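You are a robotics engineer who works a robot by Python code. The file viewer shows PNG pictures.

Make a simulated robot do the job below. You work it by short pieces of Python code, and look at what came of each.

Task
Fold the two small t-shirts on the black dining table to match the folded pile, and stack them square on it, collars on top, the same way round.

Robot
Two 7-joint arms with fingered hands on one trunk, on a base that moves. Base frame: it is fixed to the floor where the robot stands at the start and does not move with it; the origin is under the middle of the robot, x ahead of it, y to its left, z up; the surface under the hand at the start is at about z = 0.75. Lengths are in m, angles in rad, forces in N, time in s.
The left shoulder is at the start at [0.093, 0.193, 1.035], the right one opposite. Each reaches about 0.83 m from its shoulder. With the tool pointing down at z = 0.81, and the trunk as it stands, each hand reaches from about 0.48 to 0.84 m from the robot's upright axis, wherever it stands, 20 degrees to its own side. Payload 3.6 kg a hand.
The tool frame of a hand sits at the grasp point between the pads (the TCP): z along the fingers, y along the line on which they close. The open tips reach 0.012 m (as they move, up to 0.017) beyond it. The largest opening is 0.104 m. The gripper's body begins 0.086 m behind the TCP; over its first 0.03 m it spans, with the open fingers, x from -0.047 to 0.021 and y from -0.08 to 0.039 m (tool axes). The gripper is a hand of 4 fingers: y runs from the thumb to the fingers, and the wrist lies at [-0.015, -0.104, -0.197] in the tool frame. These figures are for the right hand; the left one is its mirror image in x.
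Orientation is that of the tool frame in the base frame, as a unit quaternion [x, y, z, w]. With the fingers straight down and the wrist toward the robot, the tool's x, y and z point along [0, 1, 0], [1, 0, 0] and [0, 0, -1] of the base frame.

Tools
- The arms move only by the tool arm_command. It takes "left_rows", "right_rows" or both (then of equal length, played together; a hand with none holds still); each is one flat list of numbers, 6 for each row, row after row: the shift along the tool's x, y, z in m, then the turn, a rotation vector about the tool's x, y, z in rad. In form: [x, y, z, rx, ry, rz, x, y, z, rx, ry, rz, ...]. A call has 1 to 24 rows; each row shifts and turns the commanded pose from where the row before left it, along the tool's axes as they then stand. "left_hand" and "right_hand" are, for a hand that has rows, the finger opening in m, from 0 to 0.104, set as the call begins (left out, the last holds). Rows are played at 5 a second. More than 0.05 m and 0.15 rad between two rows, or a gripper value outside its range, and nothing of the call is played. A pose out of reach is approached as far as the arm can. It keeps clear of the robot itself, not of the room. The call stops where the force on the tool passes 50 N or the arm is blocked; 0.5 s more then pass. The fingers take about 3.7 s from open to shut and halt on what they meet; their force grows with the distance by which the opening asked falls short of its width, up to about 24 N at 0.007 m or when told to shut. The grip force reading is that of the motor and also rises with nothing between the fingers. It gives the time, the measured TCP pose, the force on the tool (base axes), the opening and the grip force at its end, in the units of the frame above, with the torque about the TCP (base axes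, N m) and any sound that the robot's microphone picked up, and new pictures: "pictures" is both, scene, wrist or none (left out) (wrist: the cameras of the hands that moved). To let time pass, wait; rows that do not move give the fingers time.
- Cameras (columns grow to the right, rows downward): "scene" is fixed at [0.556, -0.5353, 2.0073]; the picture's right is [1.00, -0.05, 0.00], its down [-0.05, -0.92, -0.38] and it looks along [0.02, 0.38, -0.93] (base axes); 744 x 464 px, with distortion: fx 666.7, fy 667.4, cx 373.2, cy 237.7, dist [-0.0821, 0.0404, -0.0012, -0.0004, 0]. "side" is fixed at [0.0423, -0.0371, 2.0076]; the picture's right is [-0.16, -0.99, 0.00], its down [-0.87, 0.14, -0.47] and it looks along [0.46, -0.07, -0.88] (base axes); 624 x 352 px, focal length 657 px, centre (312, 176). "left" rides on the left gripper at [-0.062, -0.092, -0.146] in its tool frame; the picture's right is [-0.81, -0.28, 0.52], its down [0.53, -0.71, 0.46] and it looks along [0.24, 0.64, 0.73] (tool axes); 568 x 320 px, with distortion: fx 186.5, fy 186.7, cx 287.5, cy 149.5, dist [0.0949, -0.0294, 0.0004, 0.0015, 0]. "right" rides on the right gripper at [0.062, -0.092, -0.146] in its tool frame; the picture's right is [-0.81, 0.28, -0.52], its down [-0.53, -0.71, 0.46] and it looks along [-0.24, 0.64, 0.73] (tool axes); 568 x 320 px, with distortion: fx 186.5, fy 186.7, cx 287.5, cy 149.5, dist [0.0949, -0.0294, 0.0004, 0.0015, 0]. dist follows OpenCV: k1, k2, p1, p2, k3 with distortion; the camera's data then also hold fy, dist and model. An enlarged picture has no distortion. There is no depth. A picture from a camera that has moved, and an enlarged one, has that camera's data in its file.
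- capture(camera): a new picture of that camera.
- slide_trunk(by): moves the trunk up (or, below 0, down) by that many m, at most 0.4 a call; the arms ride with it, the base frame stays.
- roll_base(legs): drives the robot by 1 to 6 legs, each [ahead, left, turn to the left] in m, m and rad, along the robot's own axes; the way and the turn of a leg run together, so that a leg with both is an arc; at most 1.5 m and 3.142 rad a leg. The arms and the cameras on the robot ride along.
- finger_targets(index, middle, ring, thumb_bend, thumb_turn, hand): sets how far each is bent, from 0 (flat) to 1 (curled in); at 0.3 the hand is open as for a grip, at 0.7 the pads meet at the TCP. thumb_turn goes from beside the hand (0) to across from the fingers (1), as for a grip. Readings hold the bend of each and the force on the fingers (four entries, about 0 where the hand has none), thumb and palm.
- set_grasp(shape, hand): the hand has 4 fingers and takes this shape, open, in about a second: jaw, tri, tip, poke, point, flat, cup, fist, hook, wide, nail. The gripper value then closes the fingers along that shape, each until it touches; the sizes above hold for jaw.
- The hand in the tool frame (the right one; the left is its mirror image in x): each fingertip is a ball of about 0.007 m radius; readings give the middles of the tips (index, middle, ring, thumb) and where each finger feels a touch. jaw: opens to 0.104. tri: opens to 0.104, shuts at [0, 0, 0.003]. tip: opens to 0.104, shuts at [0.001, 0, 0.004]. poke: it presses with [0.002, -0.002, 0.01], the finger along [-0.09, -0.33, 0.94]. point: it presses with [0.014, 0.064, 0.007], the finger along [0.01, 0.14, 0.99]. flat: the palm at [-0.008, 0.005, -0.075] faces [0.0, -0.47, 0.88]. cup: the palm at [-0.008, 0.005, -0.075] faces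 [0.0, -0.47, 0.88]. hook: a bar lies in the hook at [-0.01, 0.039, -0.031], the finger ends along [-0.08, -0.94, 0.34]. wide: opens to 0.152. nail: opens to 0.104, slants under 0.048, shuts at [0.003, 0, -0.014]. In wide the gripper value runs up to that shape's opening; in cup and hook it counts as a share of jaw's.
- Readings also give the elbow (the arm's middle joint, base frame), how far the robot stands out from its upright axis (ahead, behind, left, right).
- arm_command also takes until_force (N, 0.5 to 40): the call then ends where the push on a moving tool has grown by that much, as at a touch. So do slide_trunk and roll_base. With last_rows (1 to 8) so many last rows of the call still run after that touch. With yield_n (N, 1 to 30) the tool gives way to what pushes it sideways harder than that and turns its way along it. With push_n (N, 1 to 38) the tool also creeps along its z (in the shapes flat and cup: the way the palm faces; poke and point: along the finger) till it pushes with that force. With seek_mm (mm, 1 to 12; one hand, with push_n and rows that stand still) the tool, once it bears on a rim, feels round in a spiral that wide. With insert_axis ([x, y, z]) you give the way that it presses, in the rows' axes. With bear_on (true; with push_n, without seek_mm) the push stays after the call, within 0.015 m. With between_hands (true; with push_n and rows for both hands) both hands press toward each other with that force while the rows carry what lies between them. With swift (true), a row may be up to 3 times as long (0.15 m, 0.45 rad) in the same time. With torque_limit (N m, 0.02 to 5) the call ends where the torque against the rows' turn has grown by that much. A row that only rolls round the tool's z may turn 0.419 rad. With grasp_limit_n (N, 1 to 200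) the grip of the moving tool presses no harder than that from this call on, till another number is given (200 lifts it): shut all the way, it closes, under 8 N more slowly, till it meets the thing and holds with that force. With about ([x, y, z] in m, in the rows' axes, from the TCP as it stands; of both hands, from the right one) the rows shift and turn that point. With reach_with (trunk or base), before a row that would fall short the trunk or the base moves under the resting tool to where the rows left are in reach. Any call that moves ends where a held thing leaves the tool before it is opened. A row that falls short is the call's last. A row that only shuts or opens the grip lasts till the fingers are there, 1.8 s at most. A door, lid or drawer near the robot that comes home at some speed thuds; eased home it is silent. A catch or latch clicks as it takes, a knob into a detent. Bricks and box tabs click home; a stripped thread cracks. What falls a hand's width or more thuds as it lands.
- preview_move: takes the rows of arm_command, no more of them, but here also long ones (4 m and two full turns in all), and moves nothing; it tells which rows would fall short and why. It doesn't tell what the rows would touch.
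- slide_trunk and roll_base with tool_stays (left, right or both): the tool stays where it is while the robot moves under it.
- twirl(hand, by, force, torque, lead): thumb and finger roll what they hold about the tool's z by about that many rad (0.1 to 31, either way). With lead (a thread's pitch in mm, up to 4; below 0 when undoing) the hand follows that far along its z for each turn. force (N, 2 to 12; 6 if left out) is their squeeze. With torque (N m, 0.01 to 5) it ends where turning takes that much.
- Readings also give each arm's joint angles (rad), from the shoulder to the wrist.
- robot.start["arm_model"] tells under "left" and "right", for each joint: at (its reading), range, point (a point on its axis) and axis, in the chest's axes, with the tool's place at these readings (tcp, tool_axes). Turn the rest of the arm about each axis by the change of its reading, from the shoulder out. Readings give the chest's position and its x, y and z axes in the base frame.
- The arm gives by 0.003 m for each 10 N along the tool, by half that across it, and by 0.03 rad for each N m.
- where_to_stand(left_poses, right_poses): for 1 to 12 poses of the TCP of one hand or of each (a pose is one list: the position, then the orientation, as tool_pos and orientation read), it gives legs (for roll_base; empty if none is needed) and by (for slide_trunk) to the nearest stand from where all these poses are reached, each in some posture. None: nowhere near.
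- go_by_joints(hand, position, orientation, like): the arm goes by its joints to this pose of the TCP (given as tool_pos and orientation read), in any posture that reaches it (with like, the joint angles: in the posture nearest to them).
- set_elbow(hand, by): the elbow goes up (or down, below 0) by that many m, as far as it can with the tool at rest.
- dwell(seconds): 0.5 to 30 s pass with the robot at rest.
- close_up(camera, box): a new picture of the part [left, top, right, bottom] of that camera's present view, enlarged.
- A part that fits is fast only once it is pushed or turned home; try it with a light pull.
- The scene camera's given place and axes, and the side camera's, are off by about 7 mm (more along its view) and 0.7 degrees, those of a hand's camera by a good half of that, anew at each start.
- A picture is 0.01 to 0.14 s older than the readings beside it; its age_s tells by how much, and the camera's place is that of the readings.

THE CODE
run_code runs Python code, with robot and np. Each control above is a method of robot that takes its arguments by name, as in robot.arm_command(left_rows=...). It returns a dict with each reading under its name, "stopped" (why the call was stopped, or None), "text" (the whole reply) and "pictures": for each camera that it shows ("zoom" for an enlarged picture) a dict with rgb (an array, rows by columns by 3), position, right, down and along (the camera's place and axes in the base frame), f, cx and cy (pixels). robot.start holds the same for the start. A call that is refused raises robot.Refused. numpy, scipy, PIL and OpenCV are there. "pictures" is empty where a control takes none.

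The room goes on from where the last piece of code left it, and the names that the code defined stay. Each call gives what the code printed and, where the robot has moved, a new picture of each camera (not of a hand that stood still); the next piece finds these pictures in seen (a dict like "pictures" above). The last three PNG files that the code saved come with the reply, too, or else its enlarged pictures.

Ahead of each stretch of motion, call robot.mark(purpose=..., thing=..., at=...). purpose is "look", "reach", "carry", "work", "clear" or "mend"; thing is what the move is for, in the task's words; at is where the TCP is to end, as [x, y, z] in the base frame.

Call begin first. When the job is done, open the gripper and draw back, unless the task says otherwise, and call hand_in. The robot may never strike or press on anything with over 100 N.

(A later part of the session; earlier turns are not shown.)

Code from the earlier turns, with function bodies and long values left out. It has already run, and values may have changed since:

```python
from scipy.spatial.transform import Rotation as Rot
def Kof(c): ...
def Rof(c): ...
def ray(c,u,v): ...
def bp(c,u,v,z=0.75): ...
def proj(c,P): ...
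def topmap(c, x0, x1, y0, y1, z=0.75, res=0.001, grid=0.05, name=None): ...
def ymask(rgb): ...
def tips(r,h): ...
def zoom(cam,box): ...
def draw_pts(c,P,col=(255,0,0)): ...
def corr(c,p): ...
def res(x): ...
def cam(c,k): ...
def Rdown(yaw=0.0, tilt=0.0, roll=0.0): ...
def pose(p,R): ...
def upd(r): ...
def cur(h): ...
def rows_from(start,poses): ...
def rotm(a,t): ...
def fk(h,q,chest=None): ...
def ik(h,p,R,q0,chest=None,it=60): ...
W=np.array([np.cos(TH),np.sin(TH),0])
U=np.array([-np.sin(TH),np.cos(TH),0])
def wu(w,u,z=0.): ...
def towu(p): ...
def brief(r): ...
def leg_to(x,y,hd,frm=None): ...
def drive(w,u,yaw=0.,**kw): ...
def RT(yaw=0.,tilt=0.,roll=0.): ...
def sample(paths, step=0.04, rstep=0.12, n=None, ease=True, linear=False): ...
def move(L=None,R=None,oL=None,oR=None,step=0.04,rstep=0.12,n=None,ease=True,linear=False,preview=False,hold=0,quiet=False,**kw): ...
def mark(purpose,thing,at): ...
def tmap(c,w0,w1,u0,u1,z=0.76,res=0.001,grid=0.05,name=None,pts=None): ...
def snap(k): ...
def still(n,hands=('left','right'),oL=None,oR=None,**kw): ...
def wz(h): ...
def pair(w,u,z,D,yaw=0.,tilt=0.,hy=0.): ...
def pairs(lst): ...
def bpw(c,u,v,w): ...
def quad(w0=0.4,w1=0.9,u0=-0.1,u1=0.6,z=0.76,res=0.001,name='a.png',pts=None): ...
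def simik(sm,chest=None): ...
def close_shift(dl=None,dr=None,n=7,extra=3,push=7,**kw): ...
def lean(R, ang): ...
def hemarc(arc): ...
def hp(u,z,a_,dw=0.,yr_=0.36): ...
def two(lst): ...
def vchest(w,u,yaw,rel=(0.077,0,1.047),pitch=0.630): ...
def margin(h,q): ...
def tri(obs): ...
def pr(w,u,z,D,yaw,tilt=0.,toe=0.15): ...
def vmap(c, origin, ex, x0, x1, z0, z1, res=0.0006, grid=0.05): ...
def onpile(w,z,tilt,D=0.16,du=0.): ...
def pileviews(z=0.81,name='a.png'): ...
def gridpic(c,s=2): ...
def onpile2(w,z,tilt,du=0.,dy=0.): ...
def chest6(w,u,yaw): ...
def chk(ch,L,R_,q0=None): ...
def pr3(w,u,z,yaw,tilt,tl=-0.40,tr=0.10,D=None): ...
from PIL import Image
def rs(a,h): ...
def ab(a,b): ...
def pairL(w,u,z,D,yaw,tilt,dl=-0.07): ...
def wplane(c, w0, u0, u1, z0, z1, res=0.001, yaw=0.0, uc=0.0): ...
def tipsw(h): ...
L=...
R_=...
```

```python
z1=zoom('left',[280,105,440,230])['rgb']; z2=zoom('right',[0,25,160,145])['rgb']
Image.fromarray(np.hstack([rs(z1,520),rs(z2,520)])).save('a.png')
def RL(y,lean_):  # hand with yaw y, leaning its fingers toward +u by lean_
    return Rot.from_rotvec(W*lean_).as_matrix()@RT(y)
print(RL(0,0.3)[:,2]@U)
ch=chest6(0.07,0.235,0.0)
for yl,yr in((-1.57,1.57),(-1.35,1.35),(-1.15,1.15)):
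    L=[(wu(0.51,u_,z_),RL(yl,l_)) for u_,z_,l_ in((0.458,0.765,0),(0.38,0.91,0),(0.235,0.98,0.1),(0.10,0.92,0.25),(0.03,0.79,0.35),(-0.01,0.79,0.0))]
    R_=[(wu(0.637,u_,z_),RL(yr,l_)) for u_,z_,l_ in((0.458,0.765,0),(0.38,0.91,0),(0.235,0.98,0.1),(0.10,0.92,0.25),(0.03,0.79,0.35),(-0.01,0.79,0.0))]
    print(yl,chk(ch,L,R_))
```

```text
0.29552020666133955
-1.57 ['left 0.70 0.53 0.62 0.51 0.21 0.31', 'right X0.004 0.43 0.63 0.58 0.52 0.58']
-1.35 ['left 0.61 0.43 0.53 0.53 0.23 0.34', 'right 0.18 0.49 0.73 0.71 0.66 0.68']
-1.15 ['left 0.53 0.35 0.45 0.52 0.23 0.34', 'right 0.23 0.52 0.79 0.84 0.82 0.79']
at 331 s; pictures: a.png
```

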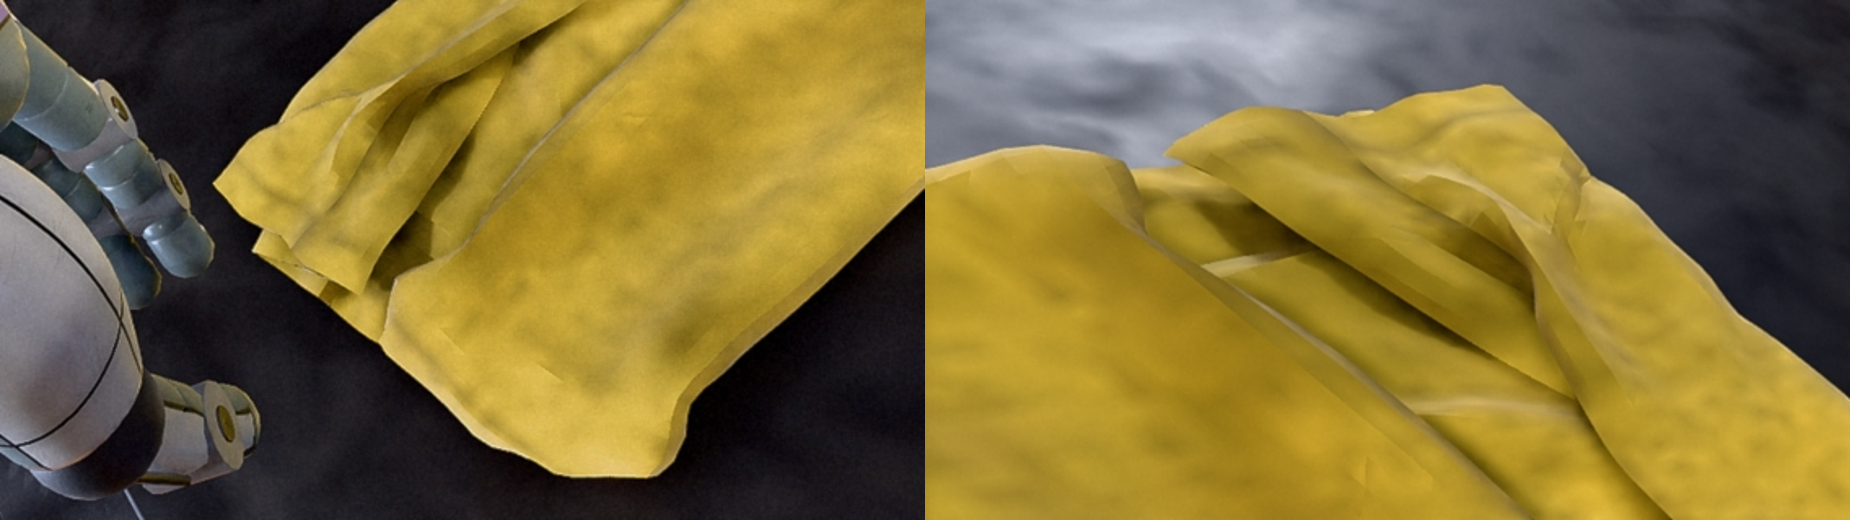

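```python
yl,yr=-1.45,1.30
hl=np.array([0.514,0.455]); hr=np.array([0.638,0.460])
L=[(wu(0.525,0.48,0.85),RT(-1.0)),(wu(*hl,0.815),RT(yl)),(wu(*hl,0.782),RT(yl))]
R_=[(wu(0.63,0.38,0.865),RT(0.9)),(wu(*hr,0.815),RT(yr)),(wu(*hr,0.782),RT(yr))]
sm=move(L=L,R=R_,preview=True)
pv=robot.preview_move(**{h+'_rows':rows_from(cur(h),sm[h]) for h in sm})
if 'every row is in reach' in pv['text']:
    mark('reach','yellow t-shirt',wu(*hr,0.765))
    r=move(L=L,R=R_,oL=0.036,oR=0.036)
    print(tipsw('left'),tipsw('right'))
    quad(0.42,0.75,0.25,0.58,res=0.0006,z=0.763)
```

```text
N 13 ['every row is in reach']
stopped: None | t 334.1 | base [0.1271, 0.2113, -0.233] | chest [0.1887, 0.1966, 1.104]
  left wu [0.5145 0.4553] z 0.7809 yawT -1.46 F [-0.3, -0.6, 0.1] open 0.0343 grip 0.0 ff [0.0, 0.1, 0.0, 0.0, 0.1, 0.1] q [1.68, 1.2, -1.37, 1.87, 1.88, -0.98, -1.01]
  right wu [0.6377 0.46  ] z 0.7815 yawT 1.30 F [0.2, 0.0, -0.1] open 0.0347 grip 0.1 ff [0.0, 0.0, 0.0, 0.0, 0.1, 0.0] q [1.91, -0.18, -1.57, 0.8, 1.61, -0.83, -0.4]
[[0.511, 0.43, 0.777], [0.528, 0.432, 0.777], [0.545, 0.433, 0.78], [0.512, 0.481, 0.778]] [[0.638, 0.485, 0.777], [0.654, 0.48, 0.777], [0.671, 0.477, 0.781], [0.631, 0.434, 0.779]]
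at 334 s; pictures: scene, right, left, side, a.png
```

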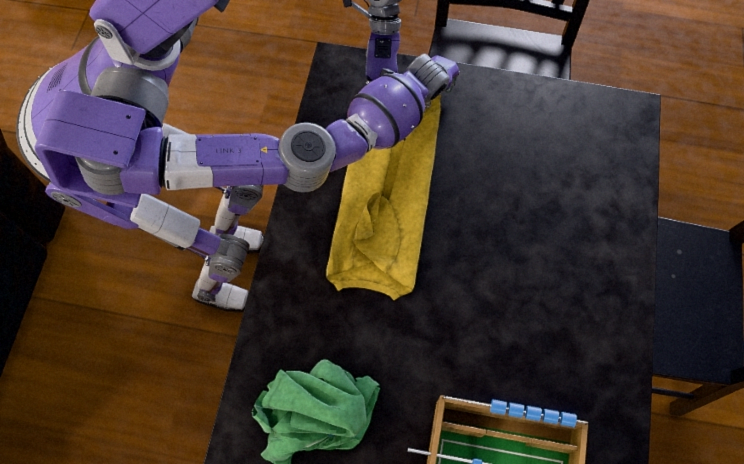

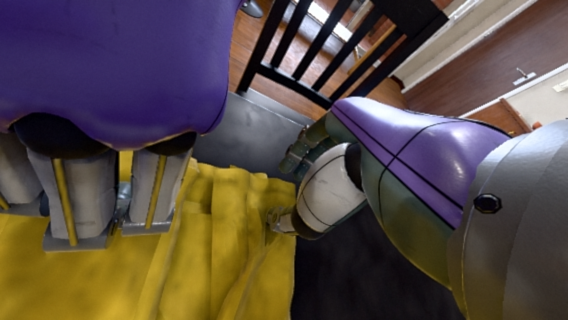

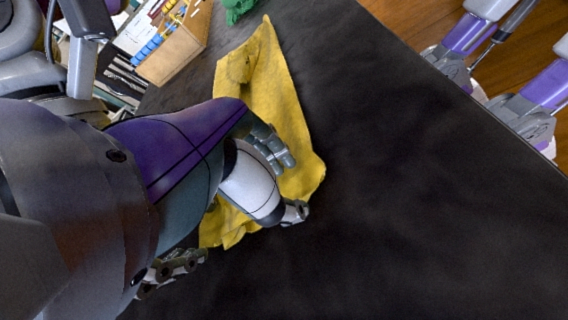

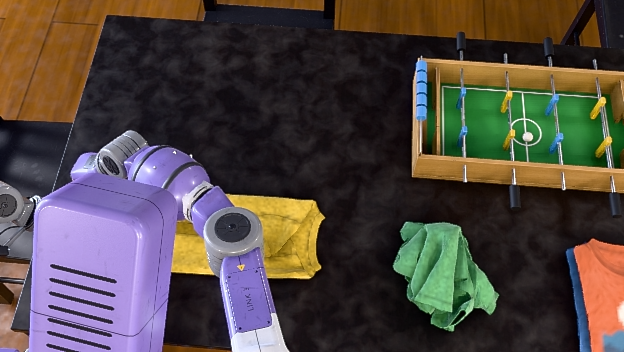

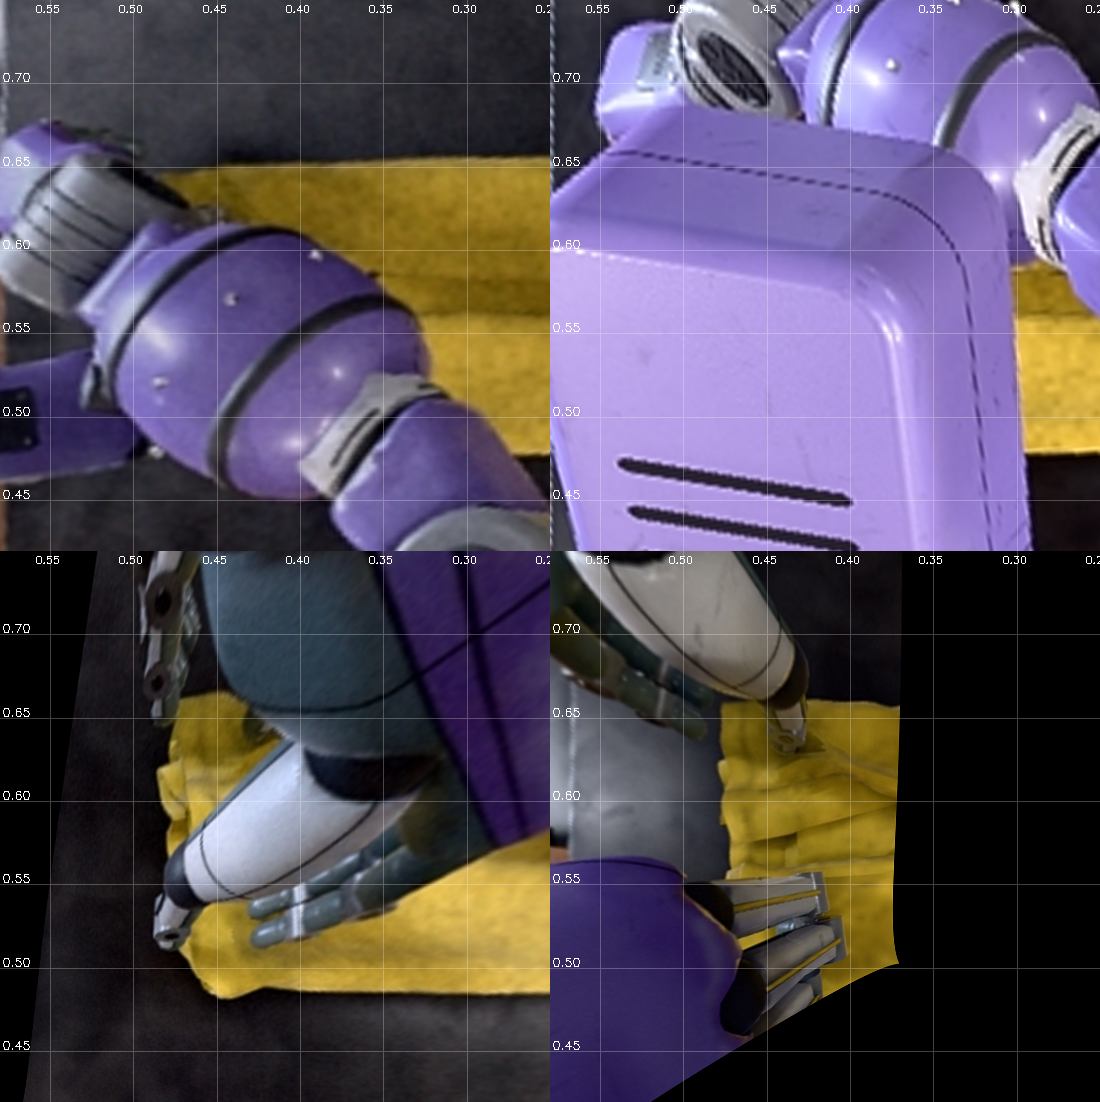

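```python
still(6,push_n=7)
close_shift(0.017,-0.017,n=7)
Image.fromarray(np.hstack([rs(wz('left'),500),rs(wz('right'),500)])).save('a.png')
```

```text
stopped: None | t 335.6 | base [0.127, 0.2113, -0.233] | chest [0.1882, 0.1966, 1.1041]
  left wu [0.5139 0.4549] z 0.7679 yawT -1.45 F [0.5, -0.3, 3.8] open 0.0347 grip 0.0 ff [0.1, 0.1, 0.0, 0.0, 0.0, 0.0] q [1.65, 1.19, -1.37, 1.85, 1.87, -0.96, -1.03]
  right wu [0.6376 0.4595] z 0.7658 yawT 1.30 F [0.0, 0.0, 2.4] open 0.0347 grip 0.0 ff [0.0, 0.0, 0.0, 0.1, 0.0, 0.0] q [1.88, -0.2, -1.57, 0.76, 1.6, -0.82, -0.43]
stopped: None | t 338.3 | base [0.127, 0.2113, -0.233] | chest [0.1877, 0.1965, 1.1041]
  left wu [0.5157 0.438 ] z 0.7678 yawT -1.45 F [0.0, 0.1, 6.9] open 0.0 grip 23.9 ff [0.0, 0.0, 0.1, 0.1, 0.1, 0.0] q [1.66, 1.16, -1.38, 1.86, 1.83, -0.95, -0.97]
  right wu [0.6323 0.4441] z 0.765 yawT 1.30 F [-1.2, -0.3, 5.2] open 0.0 grip 24.1 ff [0.0, 0.0, 0.1, 0.0, 0.0, 0.0] q [1.88, -0.12, -1.58, 0.89, 1.57, -0.8, -0.37]
left [[-0.0048, 0.0057, 0.0051], [0.0119, 0.0041, 0.0042], [0.0284, -0.0001, 0.0016], [-0.0003, -0.0098, 0.0042]]
right [[0.0073, 0.0012, 0.0036], [-0.0137, 0.0043, 0.0037], [-0.0282, 0.0, -0.0002], [-0.0021, -0.0062, 0.0025]]
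at 338 s; pictures: scene, right, left, side, a.png
```

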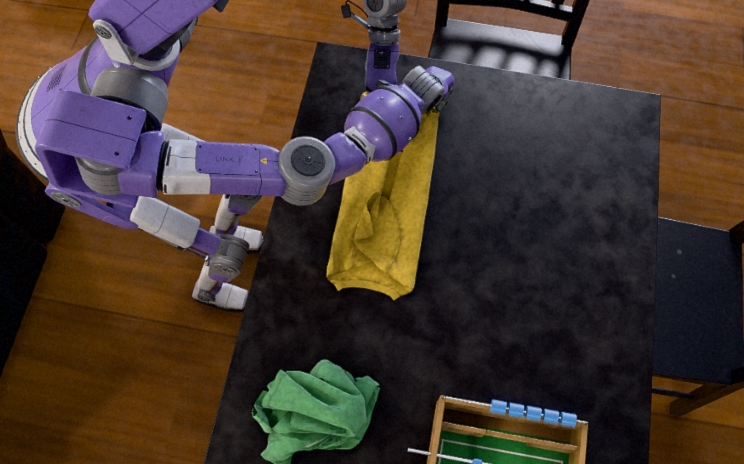

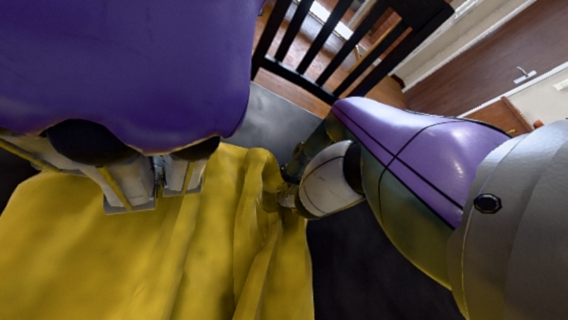

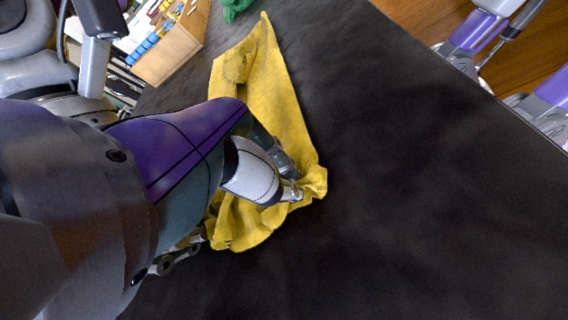

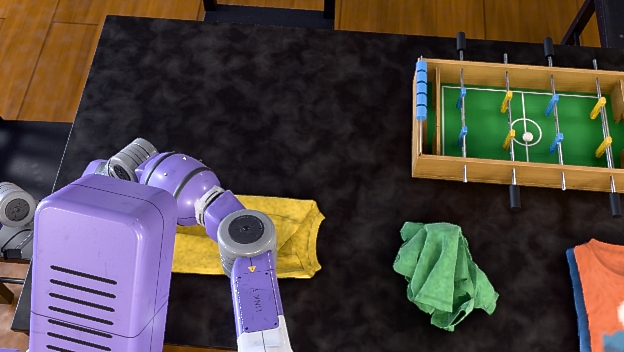

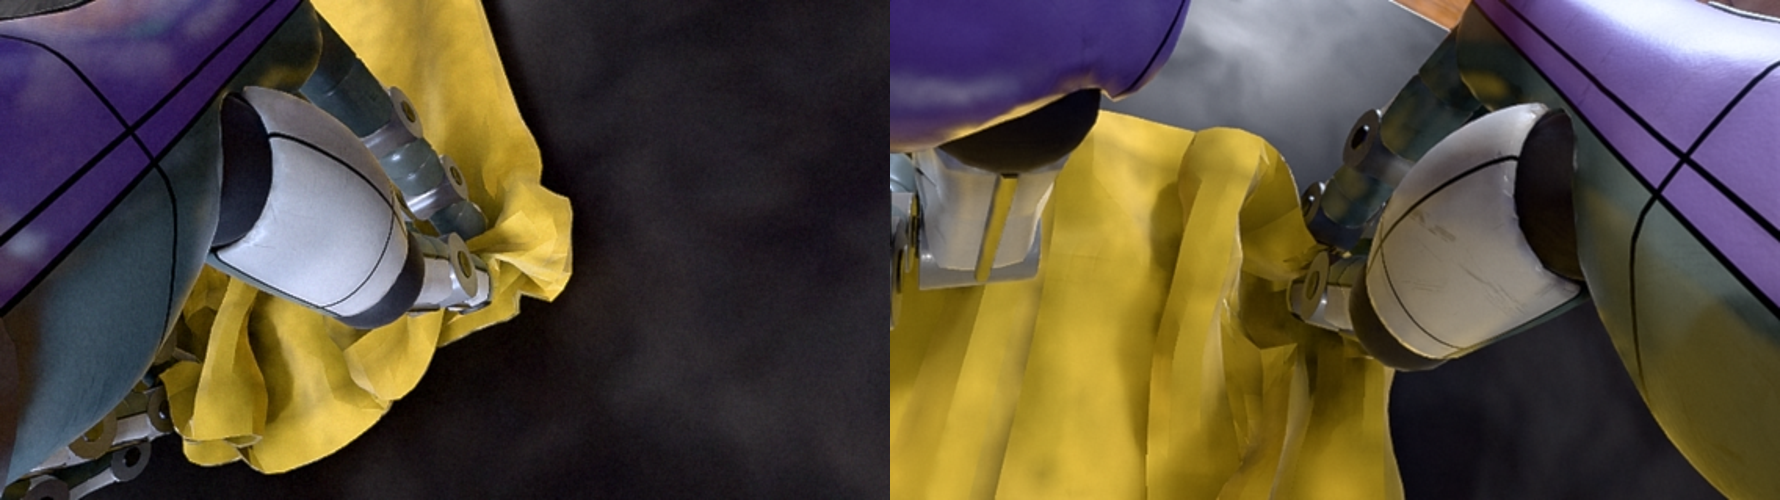

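```python
wl,wr=0.5157,0.6335
def hemp(u_,z_,l_,dw=0.): return (wu(wl+dw,u_-0.002,z_),RL(yl,l_)),(wu(wr+dw,u_+0.002,z_),RL(yr,l_))
mark('work','yellow t-shirt',wu(0.575,0.03,0.79))
r=move(**two([hemp(0.435,0.795,0),hemp(0.405,0.865,0.03),hemp(0.35,0.925,0.08)]),step=0.03)
z1=zoom('left',[150,0,400,280])['rgb']; z2=zoom('right',[0,100,350,320])['rgb']
Image.fromarray(np.hstack([rs(z1,520),rs(z2,520)])).save('a.png')
```

```text
stopped: None | t 340.4 | base [0.1271, 0.2113, -0.233] | chest [0.1886, 0.1966, 1.1047]
  left wu [0.5169 0.3486] z 0.9215 yawT -1.45 F [0.0, -0.4, -0.3] open 0.0 grip 24.0 ff [0.1, 0.1, 0.1, 0.0, 0.0, 0.1] q [2.0, 0.95, -1.28, 2.01, 1.79, -1.24, -0.42]
  right wu [0.634  0.3515] z 0.9218 yawT 1.30 F [0.3, 0.3, 0.0] open 0.0 grip 23.8 ff [0.0, 0.1, 0.0, 0.1, 0.0, 0.1] q [2.09, 0.27, -1.42, 1.36, 1.67, -0.98, -0.25]
at 341 s; pictures: scene, right, left, side, a.png
```

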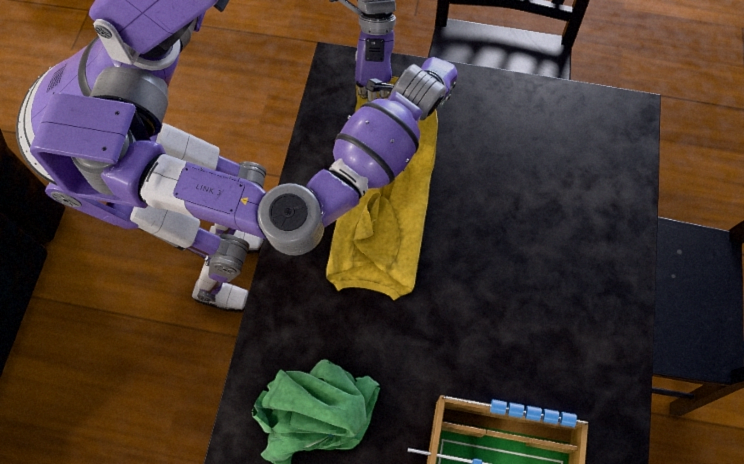

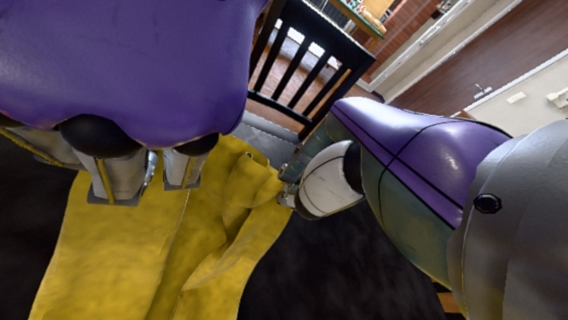

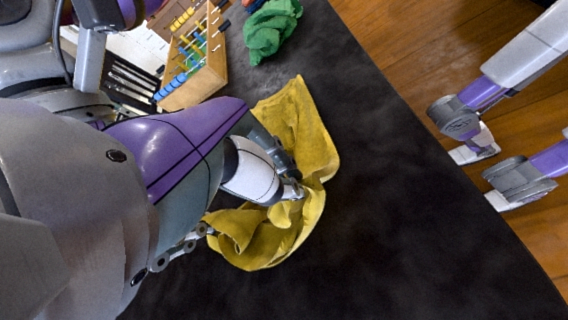

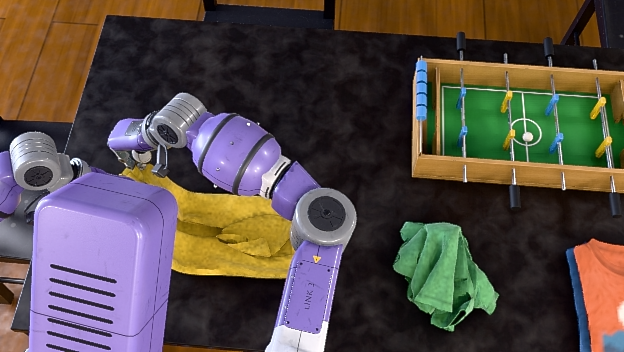

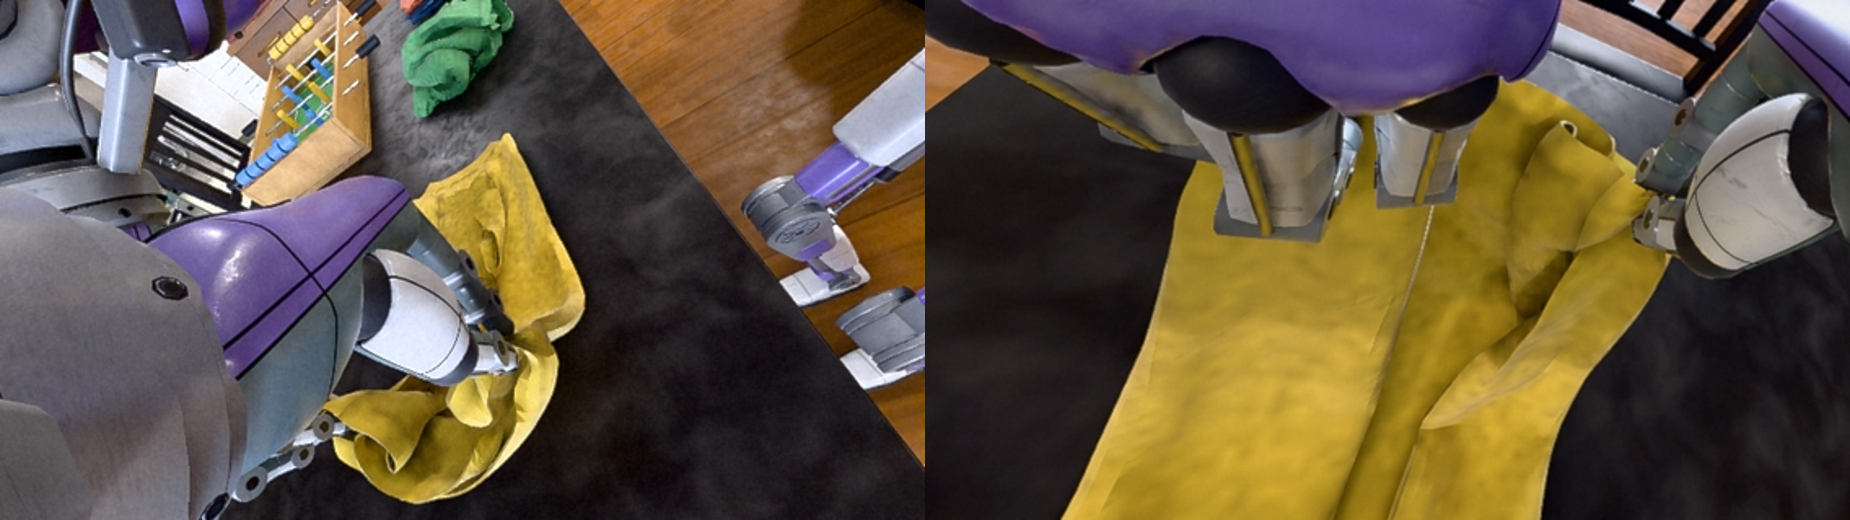

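```python
ch=chest6(0.07,0.235,0.0)
for l_ in (0.35,0.5,0.65):
    P=two([hemp(u_,z_,l_) for u_,z_ in((0.10,0.90),(0.03,0.80),(0.0,0.80))]); print(l_,chk(ch,P['L'],P['R']))
r=move(**two([hemp(0.29,0.958,0.14),hemp(0.225,0.968,0.22),hemp(0.17,0.958,0.3)]),step=0.03)
quad(0.4,0.8,-0.1,0.5,res=0.001,z=0.765)
```

```text
0.35 ['left 0.45 0.21 0.10', 'right 0.84 0.71 0.62']
0.5 ['left 0.34 0.09 X0.047', 'right 0.81 0.62 0.54']
0.65 ['left 0.23 X0.057 X0.149', 'right 0.75 0.52 0.45']
stopped: None | t 343.1 | base [0.1271, 0.2113, -0.233] | chest [0.1886, 0.1966, 1.1049]
  left wu [0.5157 0.1677] z 0.9587 yawT -1.44 F [-0.2, -0.3, 0.3] open 0.0 grip 24.1 ff [0.0, 0.1, 0.0, 0.0, 0.1, 0.0] q [2.24, 0.28, -1.41, 1.73, 1.65, -1.39, -0.0]
  right wu [0.6336 0.1714] z 0.9571 yawT 1.28 F [0.2, 0.6, 0.0] open 0.0 grip 24.3 ff [0.0, 0.0, 0.0, 0.0, 0.0, 0.0] q [1.94, 0.78, -1.2, 1.56, 2.0, -1.04, -0.62]
at 343 s; pictures: scene, right, left, side, a.png
```

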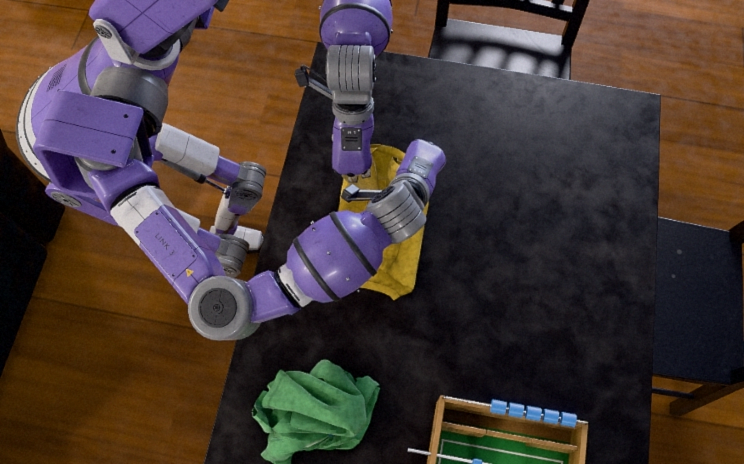

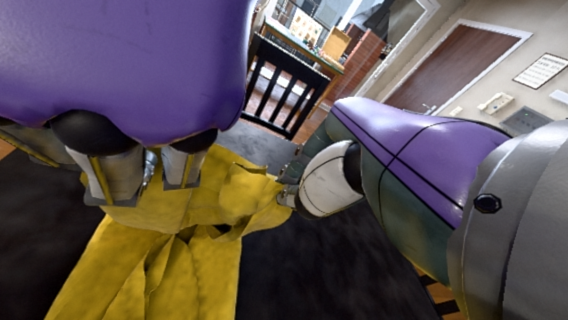

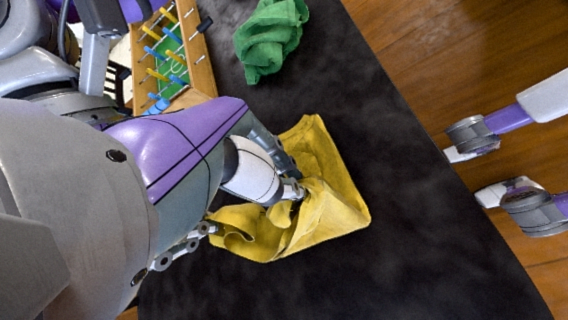

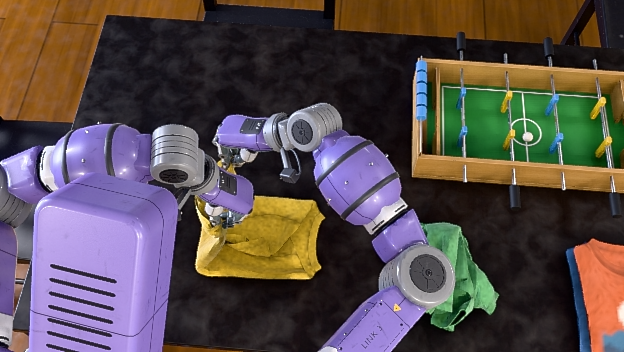

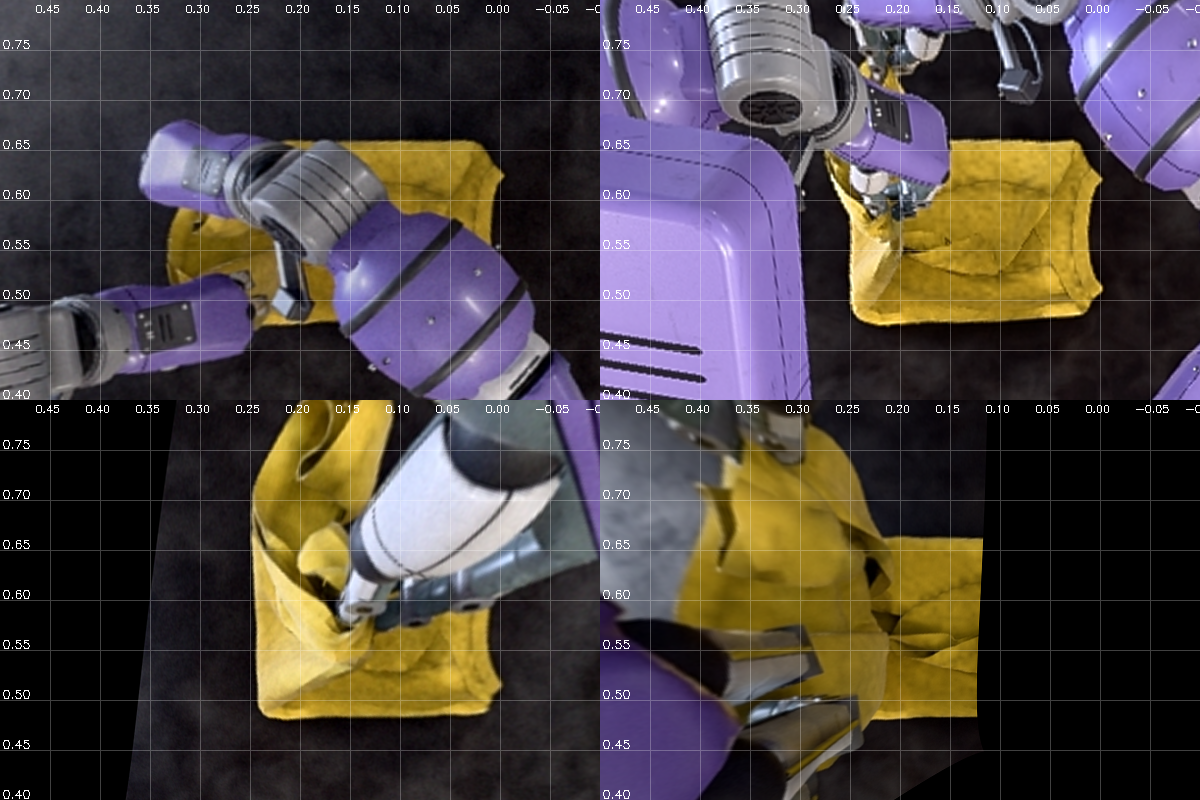

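```python
r=move(**two([hemp(0.160,0.974,0.3),hemp(0.125,0.960,0.33)]),step=0.02)
def lm(z=0.765,w0=0.42,w1=0.72,u0=-0.06,u1=0.32,res=0.0006,cams=('left','side','right'),name='a.png',pts=None):
    Image.fromarray(np.hstack([tmap(snap(k),w0,w1,u0,u1,z=z,res=res,pts=pts) for k in cams])).save(name)
lm()
```

```text
stopped: None | t 344.7 | base [0.1271, 0.2113, -0.233] | chest [0.1886, 0.1968, 1.1049]
  left wu [0.5158 0.1241] z 0.96 yawT -1.44 F [0.2, 0.1, 0.4] open 0.0 grip 23.8 ff [0.1, 0.0, 0.0, 0.0, 0.0, 0.1] q [2.26, 0.12, -1.42, 1.59, 1.64, -1.41, 0.02]
  right wu [0.6333 0.1277] z 0.9605 yawT 1.29 F [0.5, 0.7, 0.1] open 0.0 grip 24.6 ff [0.0, 0.0, 0.1, 0.0, 0.1, 0.0] q [1.89, 0.87, -1.13, 1.54, 2.07, -1.11, -0.73]
at 346 s; pictures: scene, right, left, side, a.png
```

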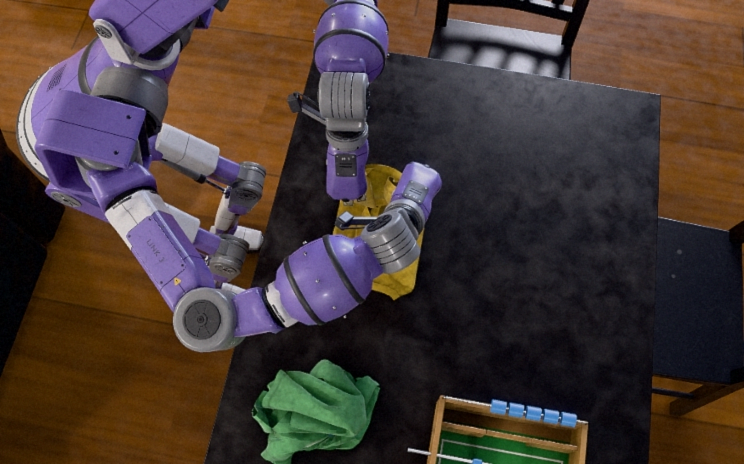

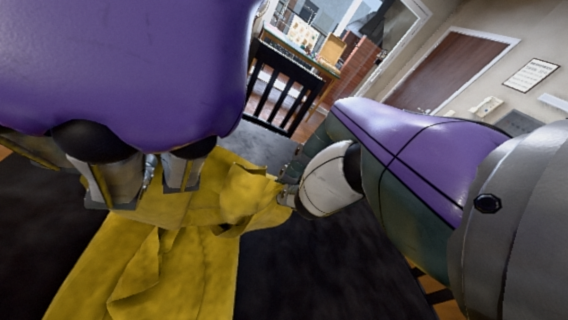

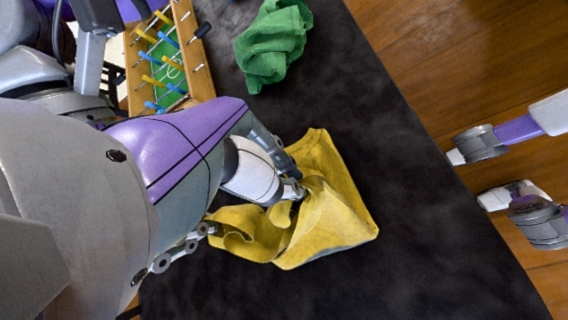

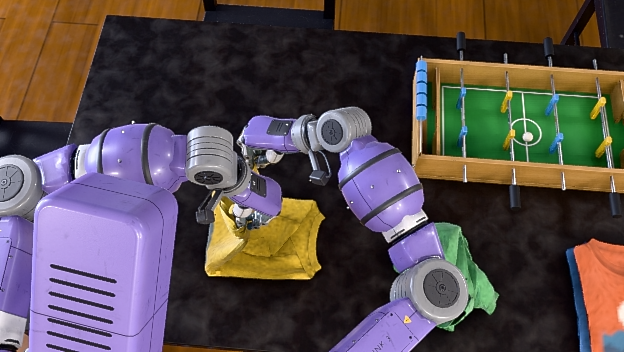

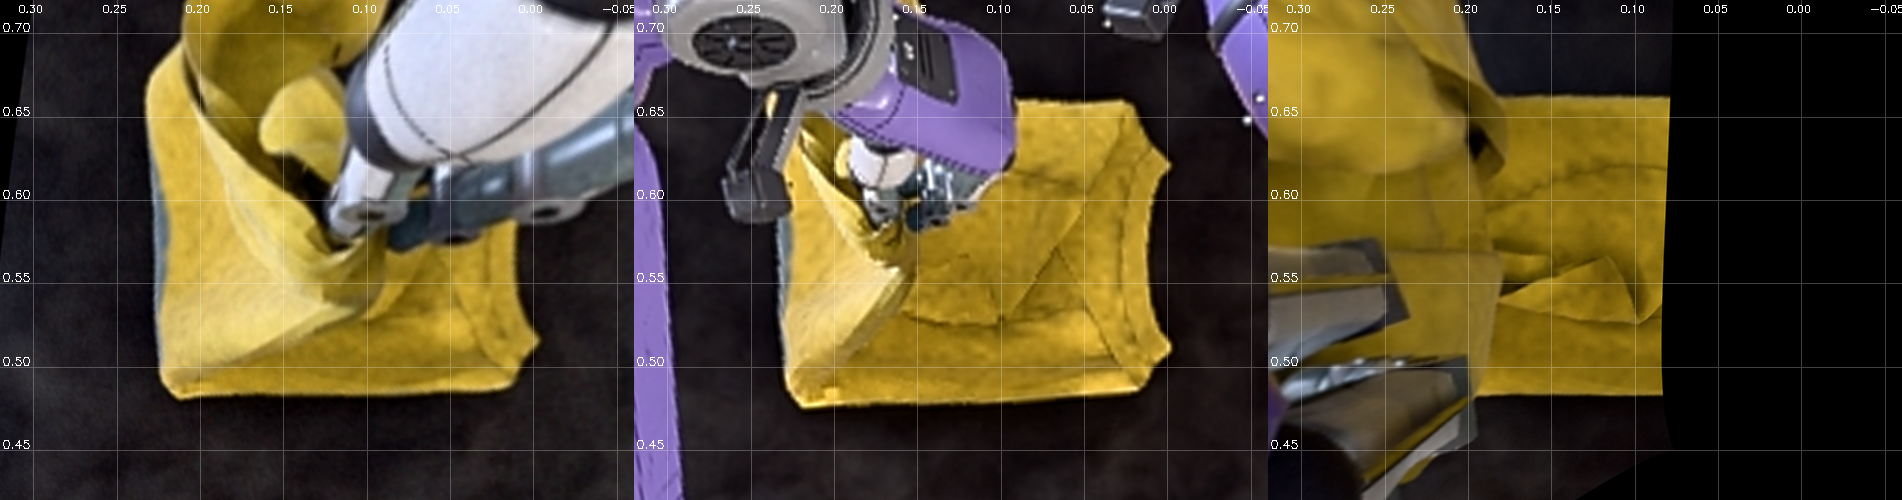

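```python
def hemp2(ul,zl,ur,zr,ll,lr): return (wu(wl-0.002,ul,zl),RL(yl,ll)),(wu(wr+0.002,ur,zr),RL(yr,lr))
P=two([hemp2(0.095,0.938,0.090,0.947,0.34,0.37),hemp2(0.048,0.875,0.043,0.880,0.35,0.42),hemp2(0.028,0.82,0.024,0.822,0.35,0.45),hemp2(0.025,0.793,0.021,0.793,0.35,0.45)])
move(**P,preview=True)
r=move(**P,step=0.028)
lm(z=0.775,u0=-0.08,u1=0.30,cams=('left','side','scene'))
```

```text
N 7 ['every row is in reach']
stopped: None | t 347.8 | base [0.127, 0.2112, -0.233] | chest [0.1885, 0.1966, 1.105]
  left wu [0.5133 0.0239] z 0.7928 yawT -1.45 F [-0.5, 0.0, 0.2] open 0.0 grip 24.2 ff [0.0, 0.0, 0.1, 0.0, 0.0, 0.0] q [1.96, -0.22, -1.61, 1.2, 1.38, -1.2, -0.04]
  right wu [0.6355 0.0208] z 0.7923 yawT 1.27 F [0.4, 0.4, 0.3] open 0.0 grip 24.0 ff [0.0, 0.1, 0.1, 0.0, 0.0, 0.1] q [1.52, 0.9, -1.07, 1.14, 2.34, -1.18, -1.41]
at 348 s; pictures: scene, right, left, side, a.png
```

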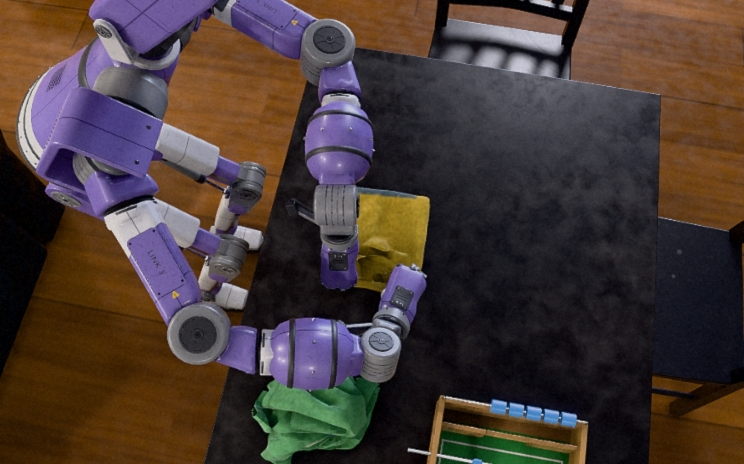

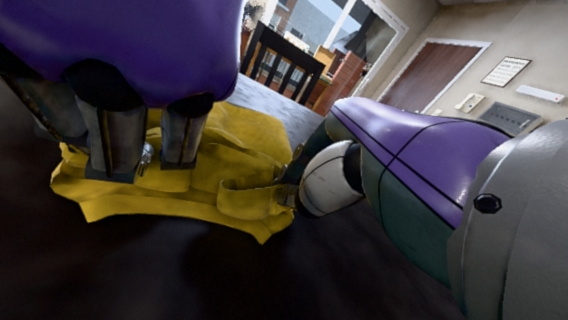

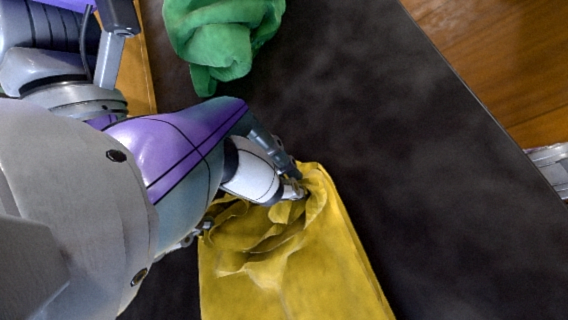

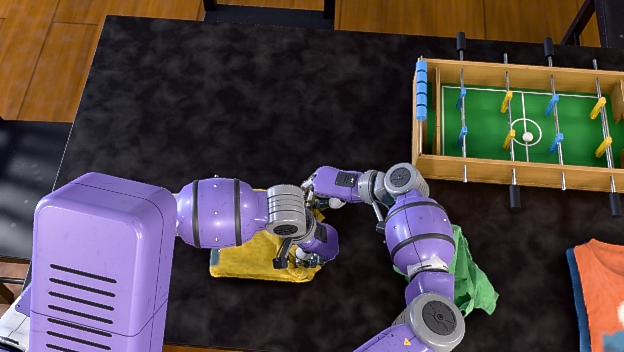

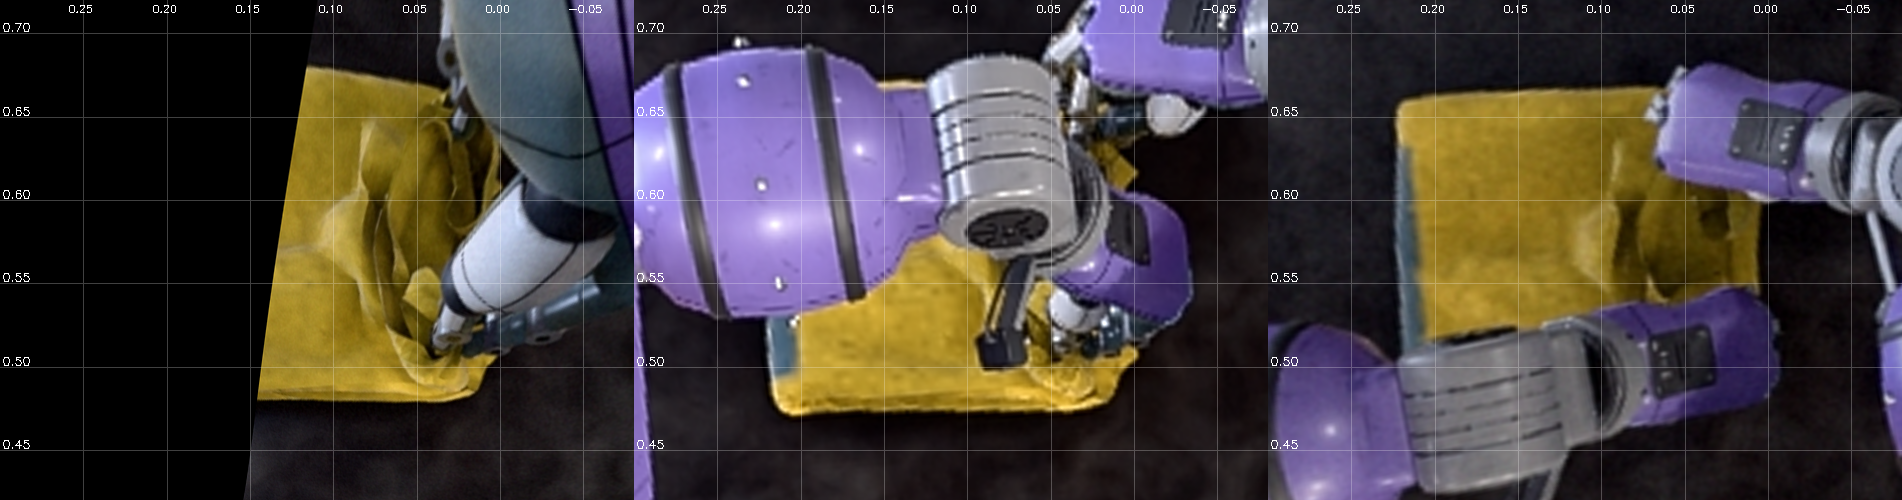

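```python
mark('clear','yellow t-shirt',wu(0.575,0.0,0.88))
r=move(**two([hemp2(-0.008,0.790,-0.012,0.790,0.15,0.3)]),oL=0.032,oR=0.032,n=7,ease=False,quiet=True)
L=[(wu(0.514,-0.01,0.835),RL(yl,0.05)),(wu(0.52,0.14,0.90),RT(-0.7)),(wu(0.53,0.36,0.90),RT(0.5))]
R_=[(wu(0.635,-0.015,0.835),RL(yr,0.15)),(wu(0.63,-0.03,0.88),RL(yr,0.05)),(wu(0.60,-0.03,0.90),RT(1.1))]
move(L=L,R=R_,preview=True)
r=move(L=L,R=R_)
lm(z=0.775,u0=-0.08,u1=0.30,cams=('right','side','scene'))
```

```text
N 21 ['every row is in reach']
stopped: None | t 355.2 | base [0.1271, 0.2112, -0.233] | chest [0.1884, 0.1967, 1.1053]
  left wu [0.5278 0.3601] z 0.8987 yawT 0.51 F [-0.4, -0.2, -0.2] open 0.0325 grip 0.1 ff [0.0, 0.0, 0.1, 0.1, 0.0, 0.0] q [2.22, 0.71, -1.65, 2.31, 1.03, -1.83, 2.04]
  right wu [ 0.5997 -0.03  ] z 0.9002 yawT 1.10 F [0.2, 0.1, 0.1] open 0.0318 grip 0.1 ff [0.0, 0.0, 0.0, 0.0, 0.0, 0.0] q [1.87, 1.18, -1.2, 1.68, 1.87, -1.17, -0.69]
at 355 s; pictures: scene, right, left, side, a.png
```

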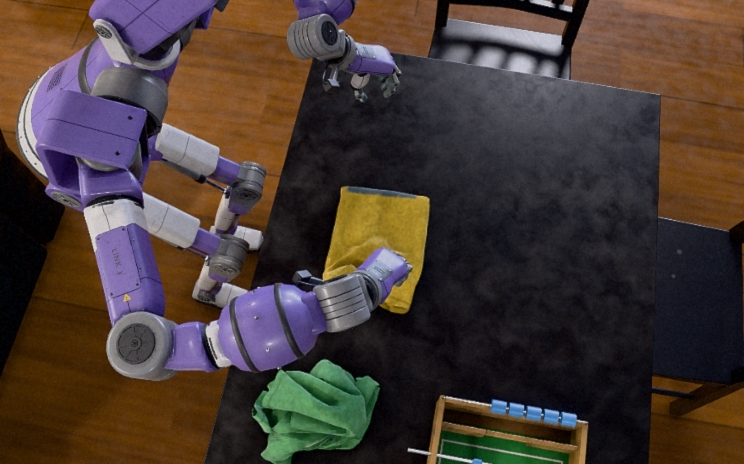

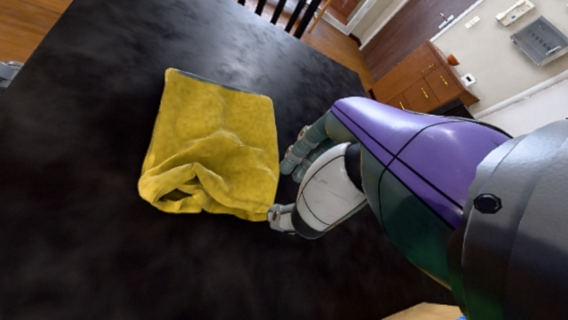

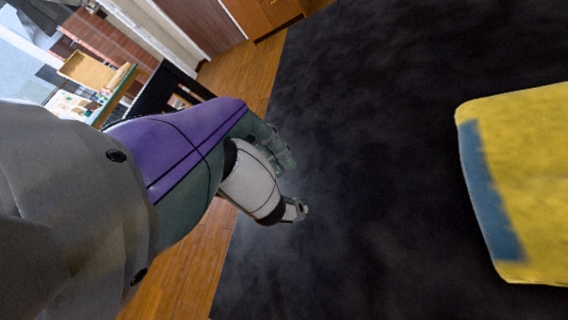

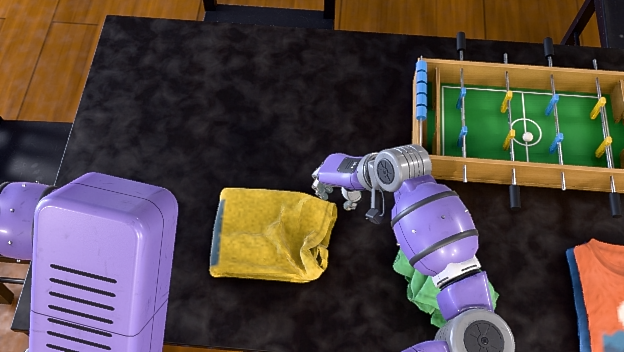

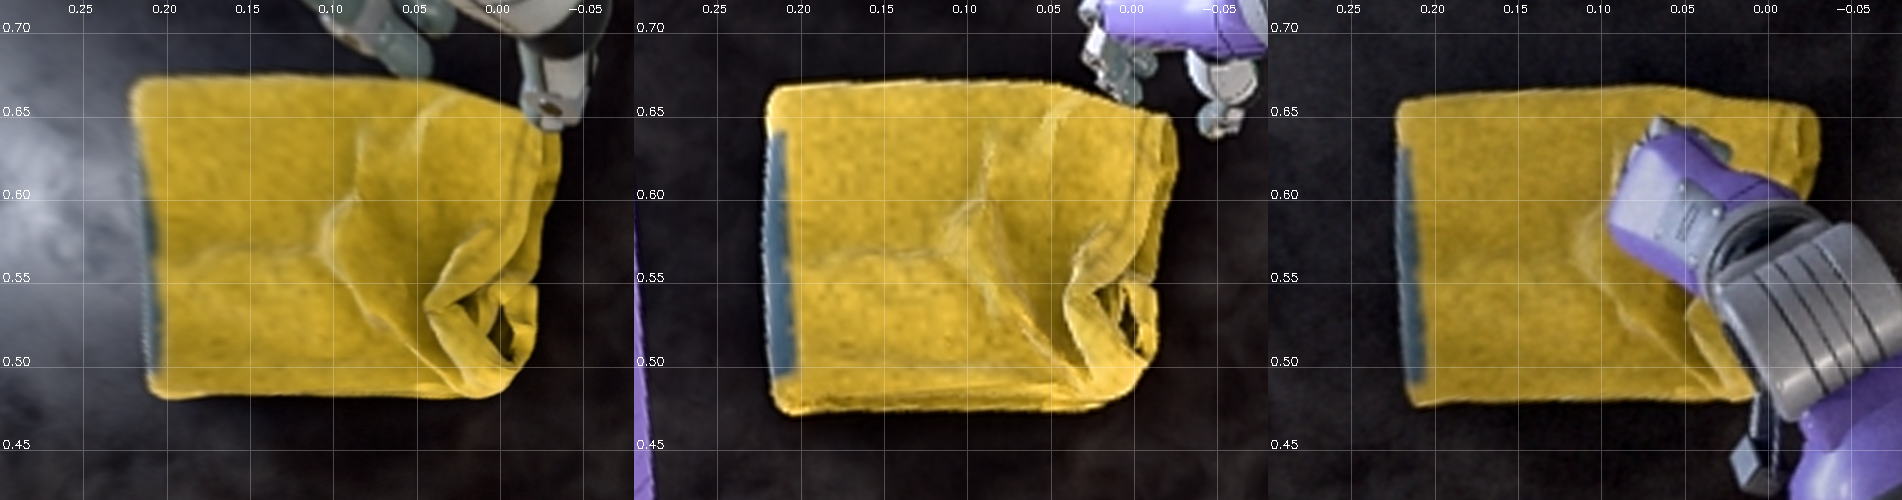

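```python
mark('reach','yellow t-shirt',wu(0.578,0.2,0.77))
drive(0.08,-0.085,np.radians(30))
L=[(wu(0.46,0.23,0.87),RT(1.2)),(wu(0.508,0.205,0.825),RT(1.38))]
R_=[(wu(0.665,0.10,0.87),RT(1.66)),(wu(0.650,0.205,0.825),RT(1.68))]
sm=move(L=L,R=R_,preview=True)
r=move(L=L,R=R_,oL=0.048,oR=0.048)
print(tipsw('left'),tipsw('right'))
lm(z=0.772,u0=-0.02,u1=0.30,cams=('left','right','side'))
```

```text
stopped: None | t 358.6 | base [0.0551, -0.0985, 0.267] | chest [0.1198, -0.0824, 1.1052]
  left wu [0.4209 0.2451] z 0.8989 yawT 1.00 F [0.0, -0.6, 0.2] open 0.0325 grip 0.1 ff [0.0, 0.1, 0.0, 0.0, 0.0, 0.0] q [2.22, 0.71, -1.65, 2.31, 1.03, -1.82, 2.04]
  right wu [ 0.6704 -0.0635] z 0.8997 yawT 1.60 F [-0.1, 0.1, 0.3] open 0.0318 grip 0.0 ff [0.0, 0.1, 0.0, 0.0, 0.0, 0.1] q [1.87, 1.19, -1.2, 1.67, 1.87, -1.17, -0.69]
N 9 ['every row is in reach']
stopped: None | t 360.9 | base [0.055, -0.0987, 0.267] | chest [0.1196, -0.083, 1.1058]
  left wu [0.508  0.2042] z 0.8249 yawT 1.38 F [0.1, -0.4, 0.0] open 0.0462 grip 0.1 ff [0.0, 0.1, 0.1, 0.0, 0.0, 0.1] q [2.19, 0.27, -1.85, 1.78, 1.12, -1.78, 2.4]
  right wu [0.6499 0.2046] z 0.8253 yawT 1.68 F [-0.1, 0.0, 0.1] open 0.0469 grip 0.0 ff [0.0, 0.1, 0.0, 0.0, 0.0, 0.0] q [1.89, 0.4, -1.33, 1.12, 1.63, -1.03, -0.57]
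[[0.52, 0.233, 0.821], [0.503, 0.237, 0.821], [0.487, 0.241, 0.825], [0.502, 0.174, 0.822]] [[0.641, 0.234, 0.822], [0.658, 0.236, 0.821], [0.673, 0.238, 0.825], [0.654, 0.173, 0.822]]
at 361 s; pictures: scene, right, left, side, a.png
```

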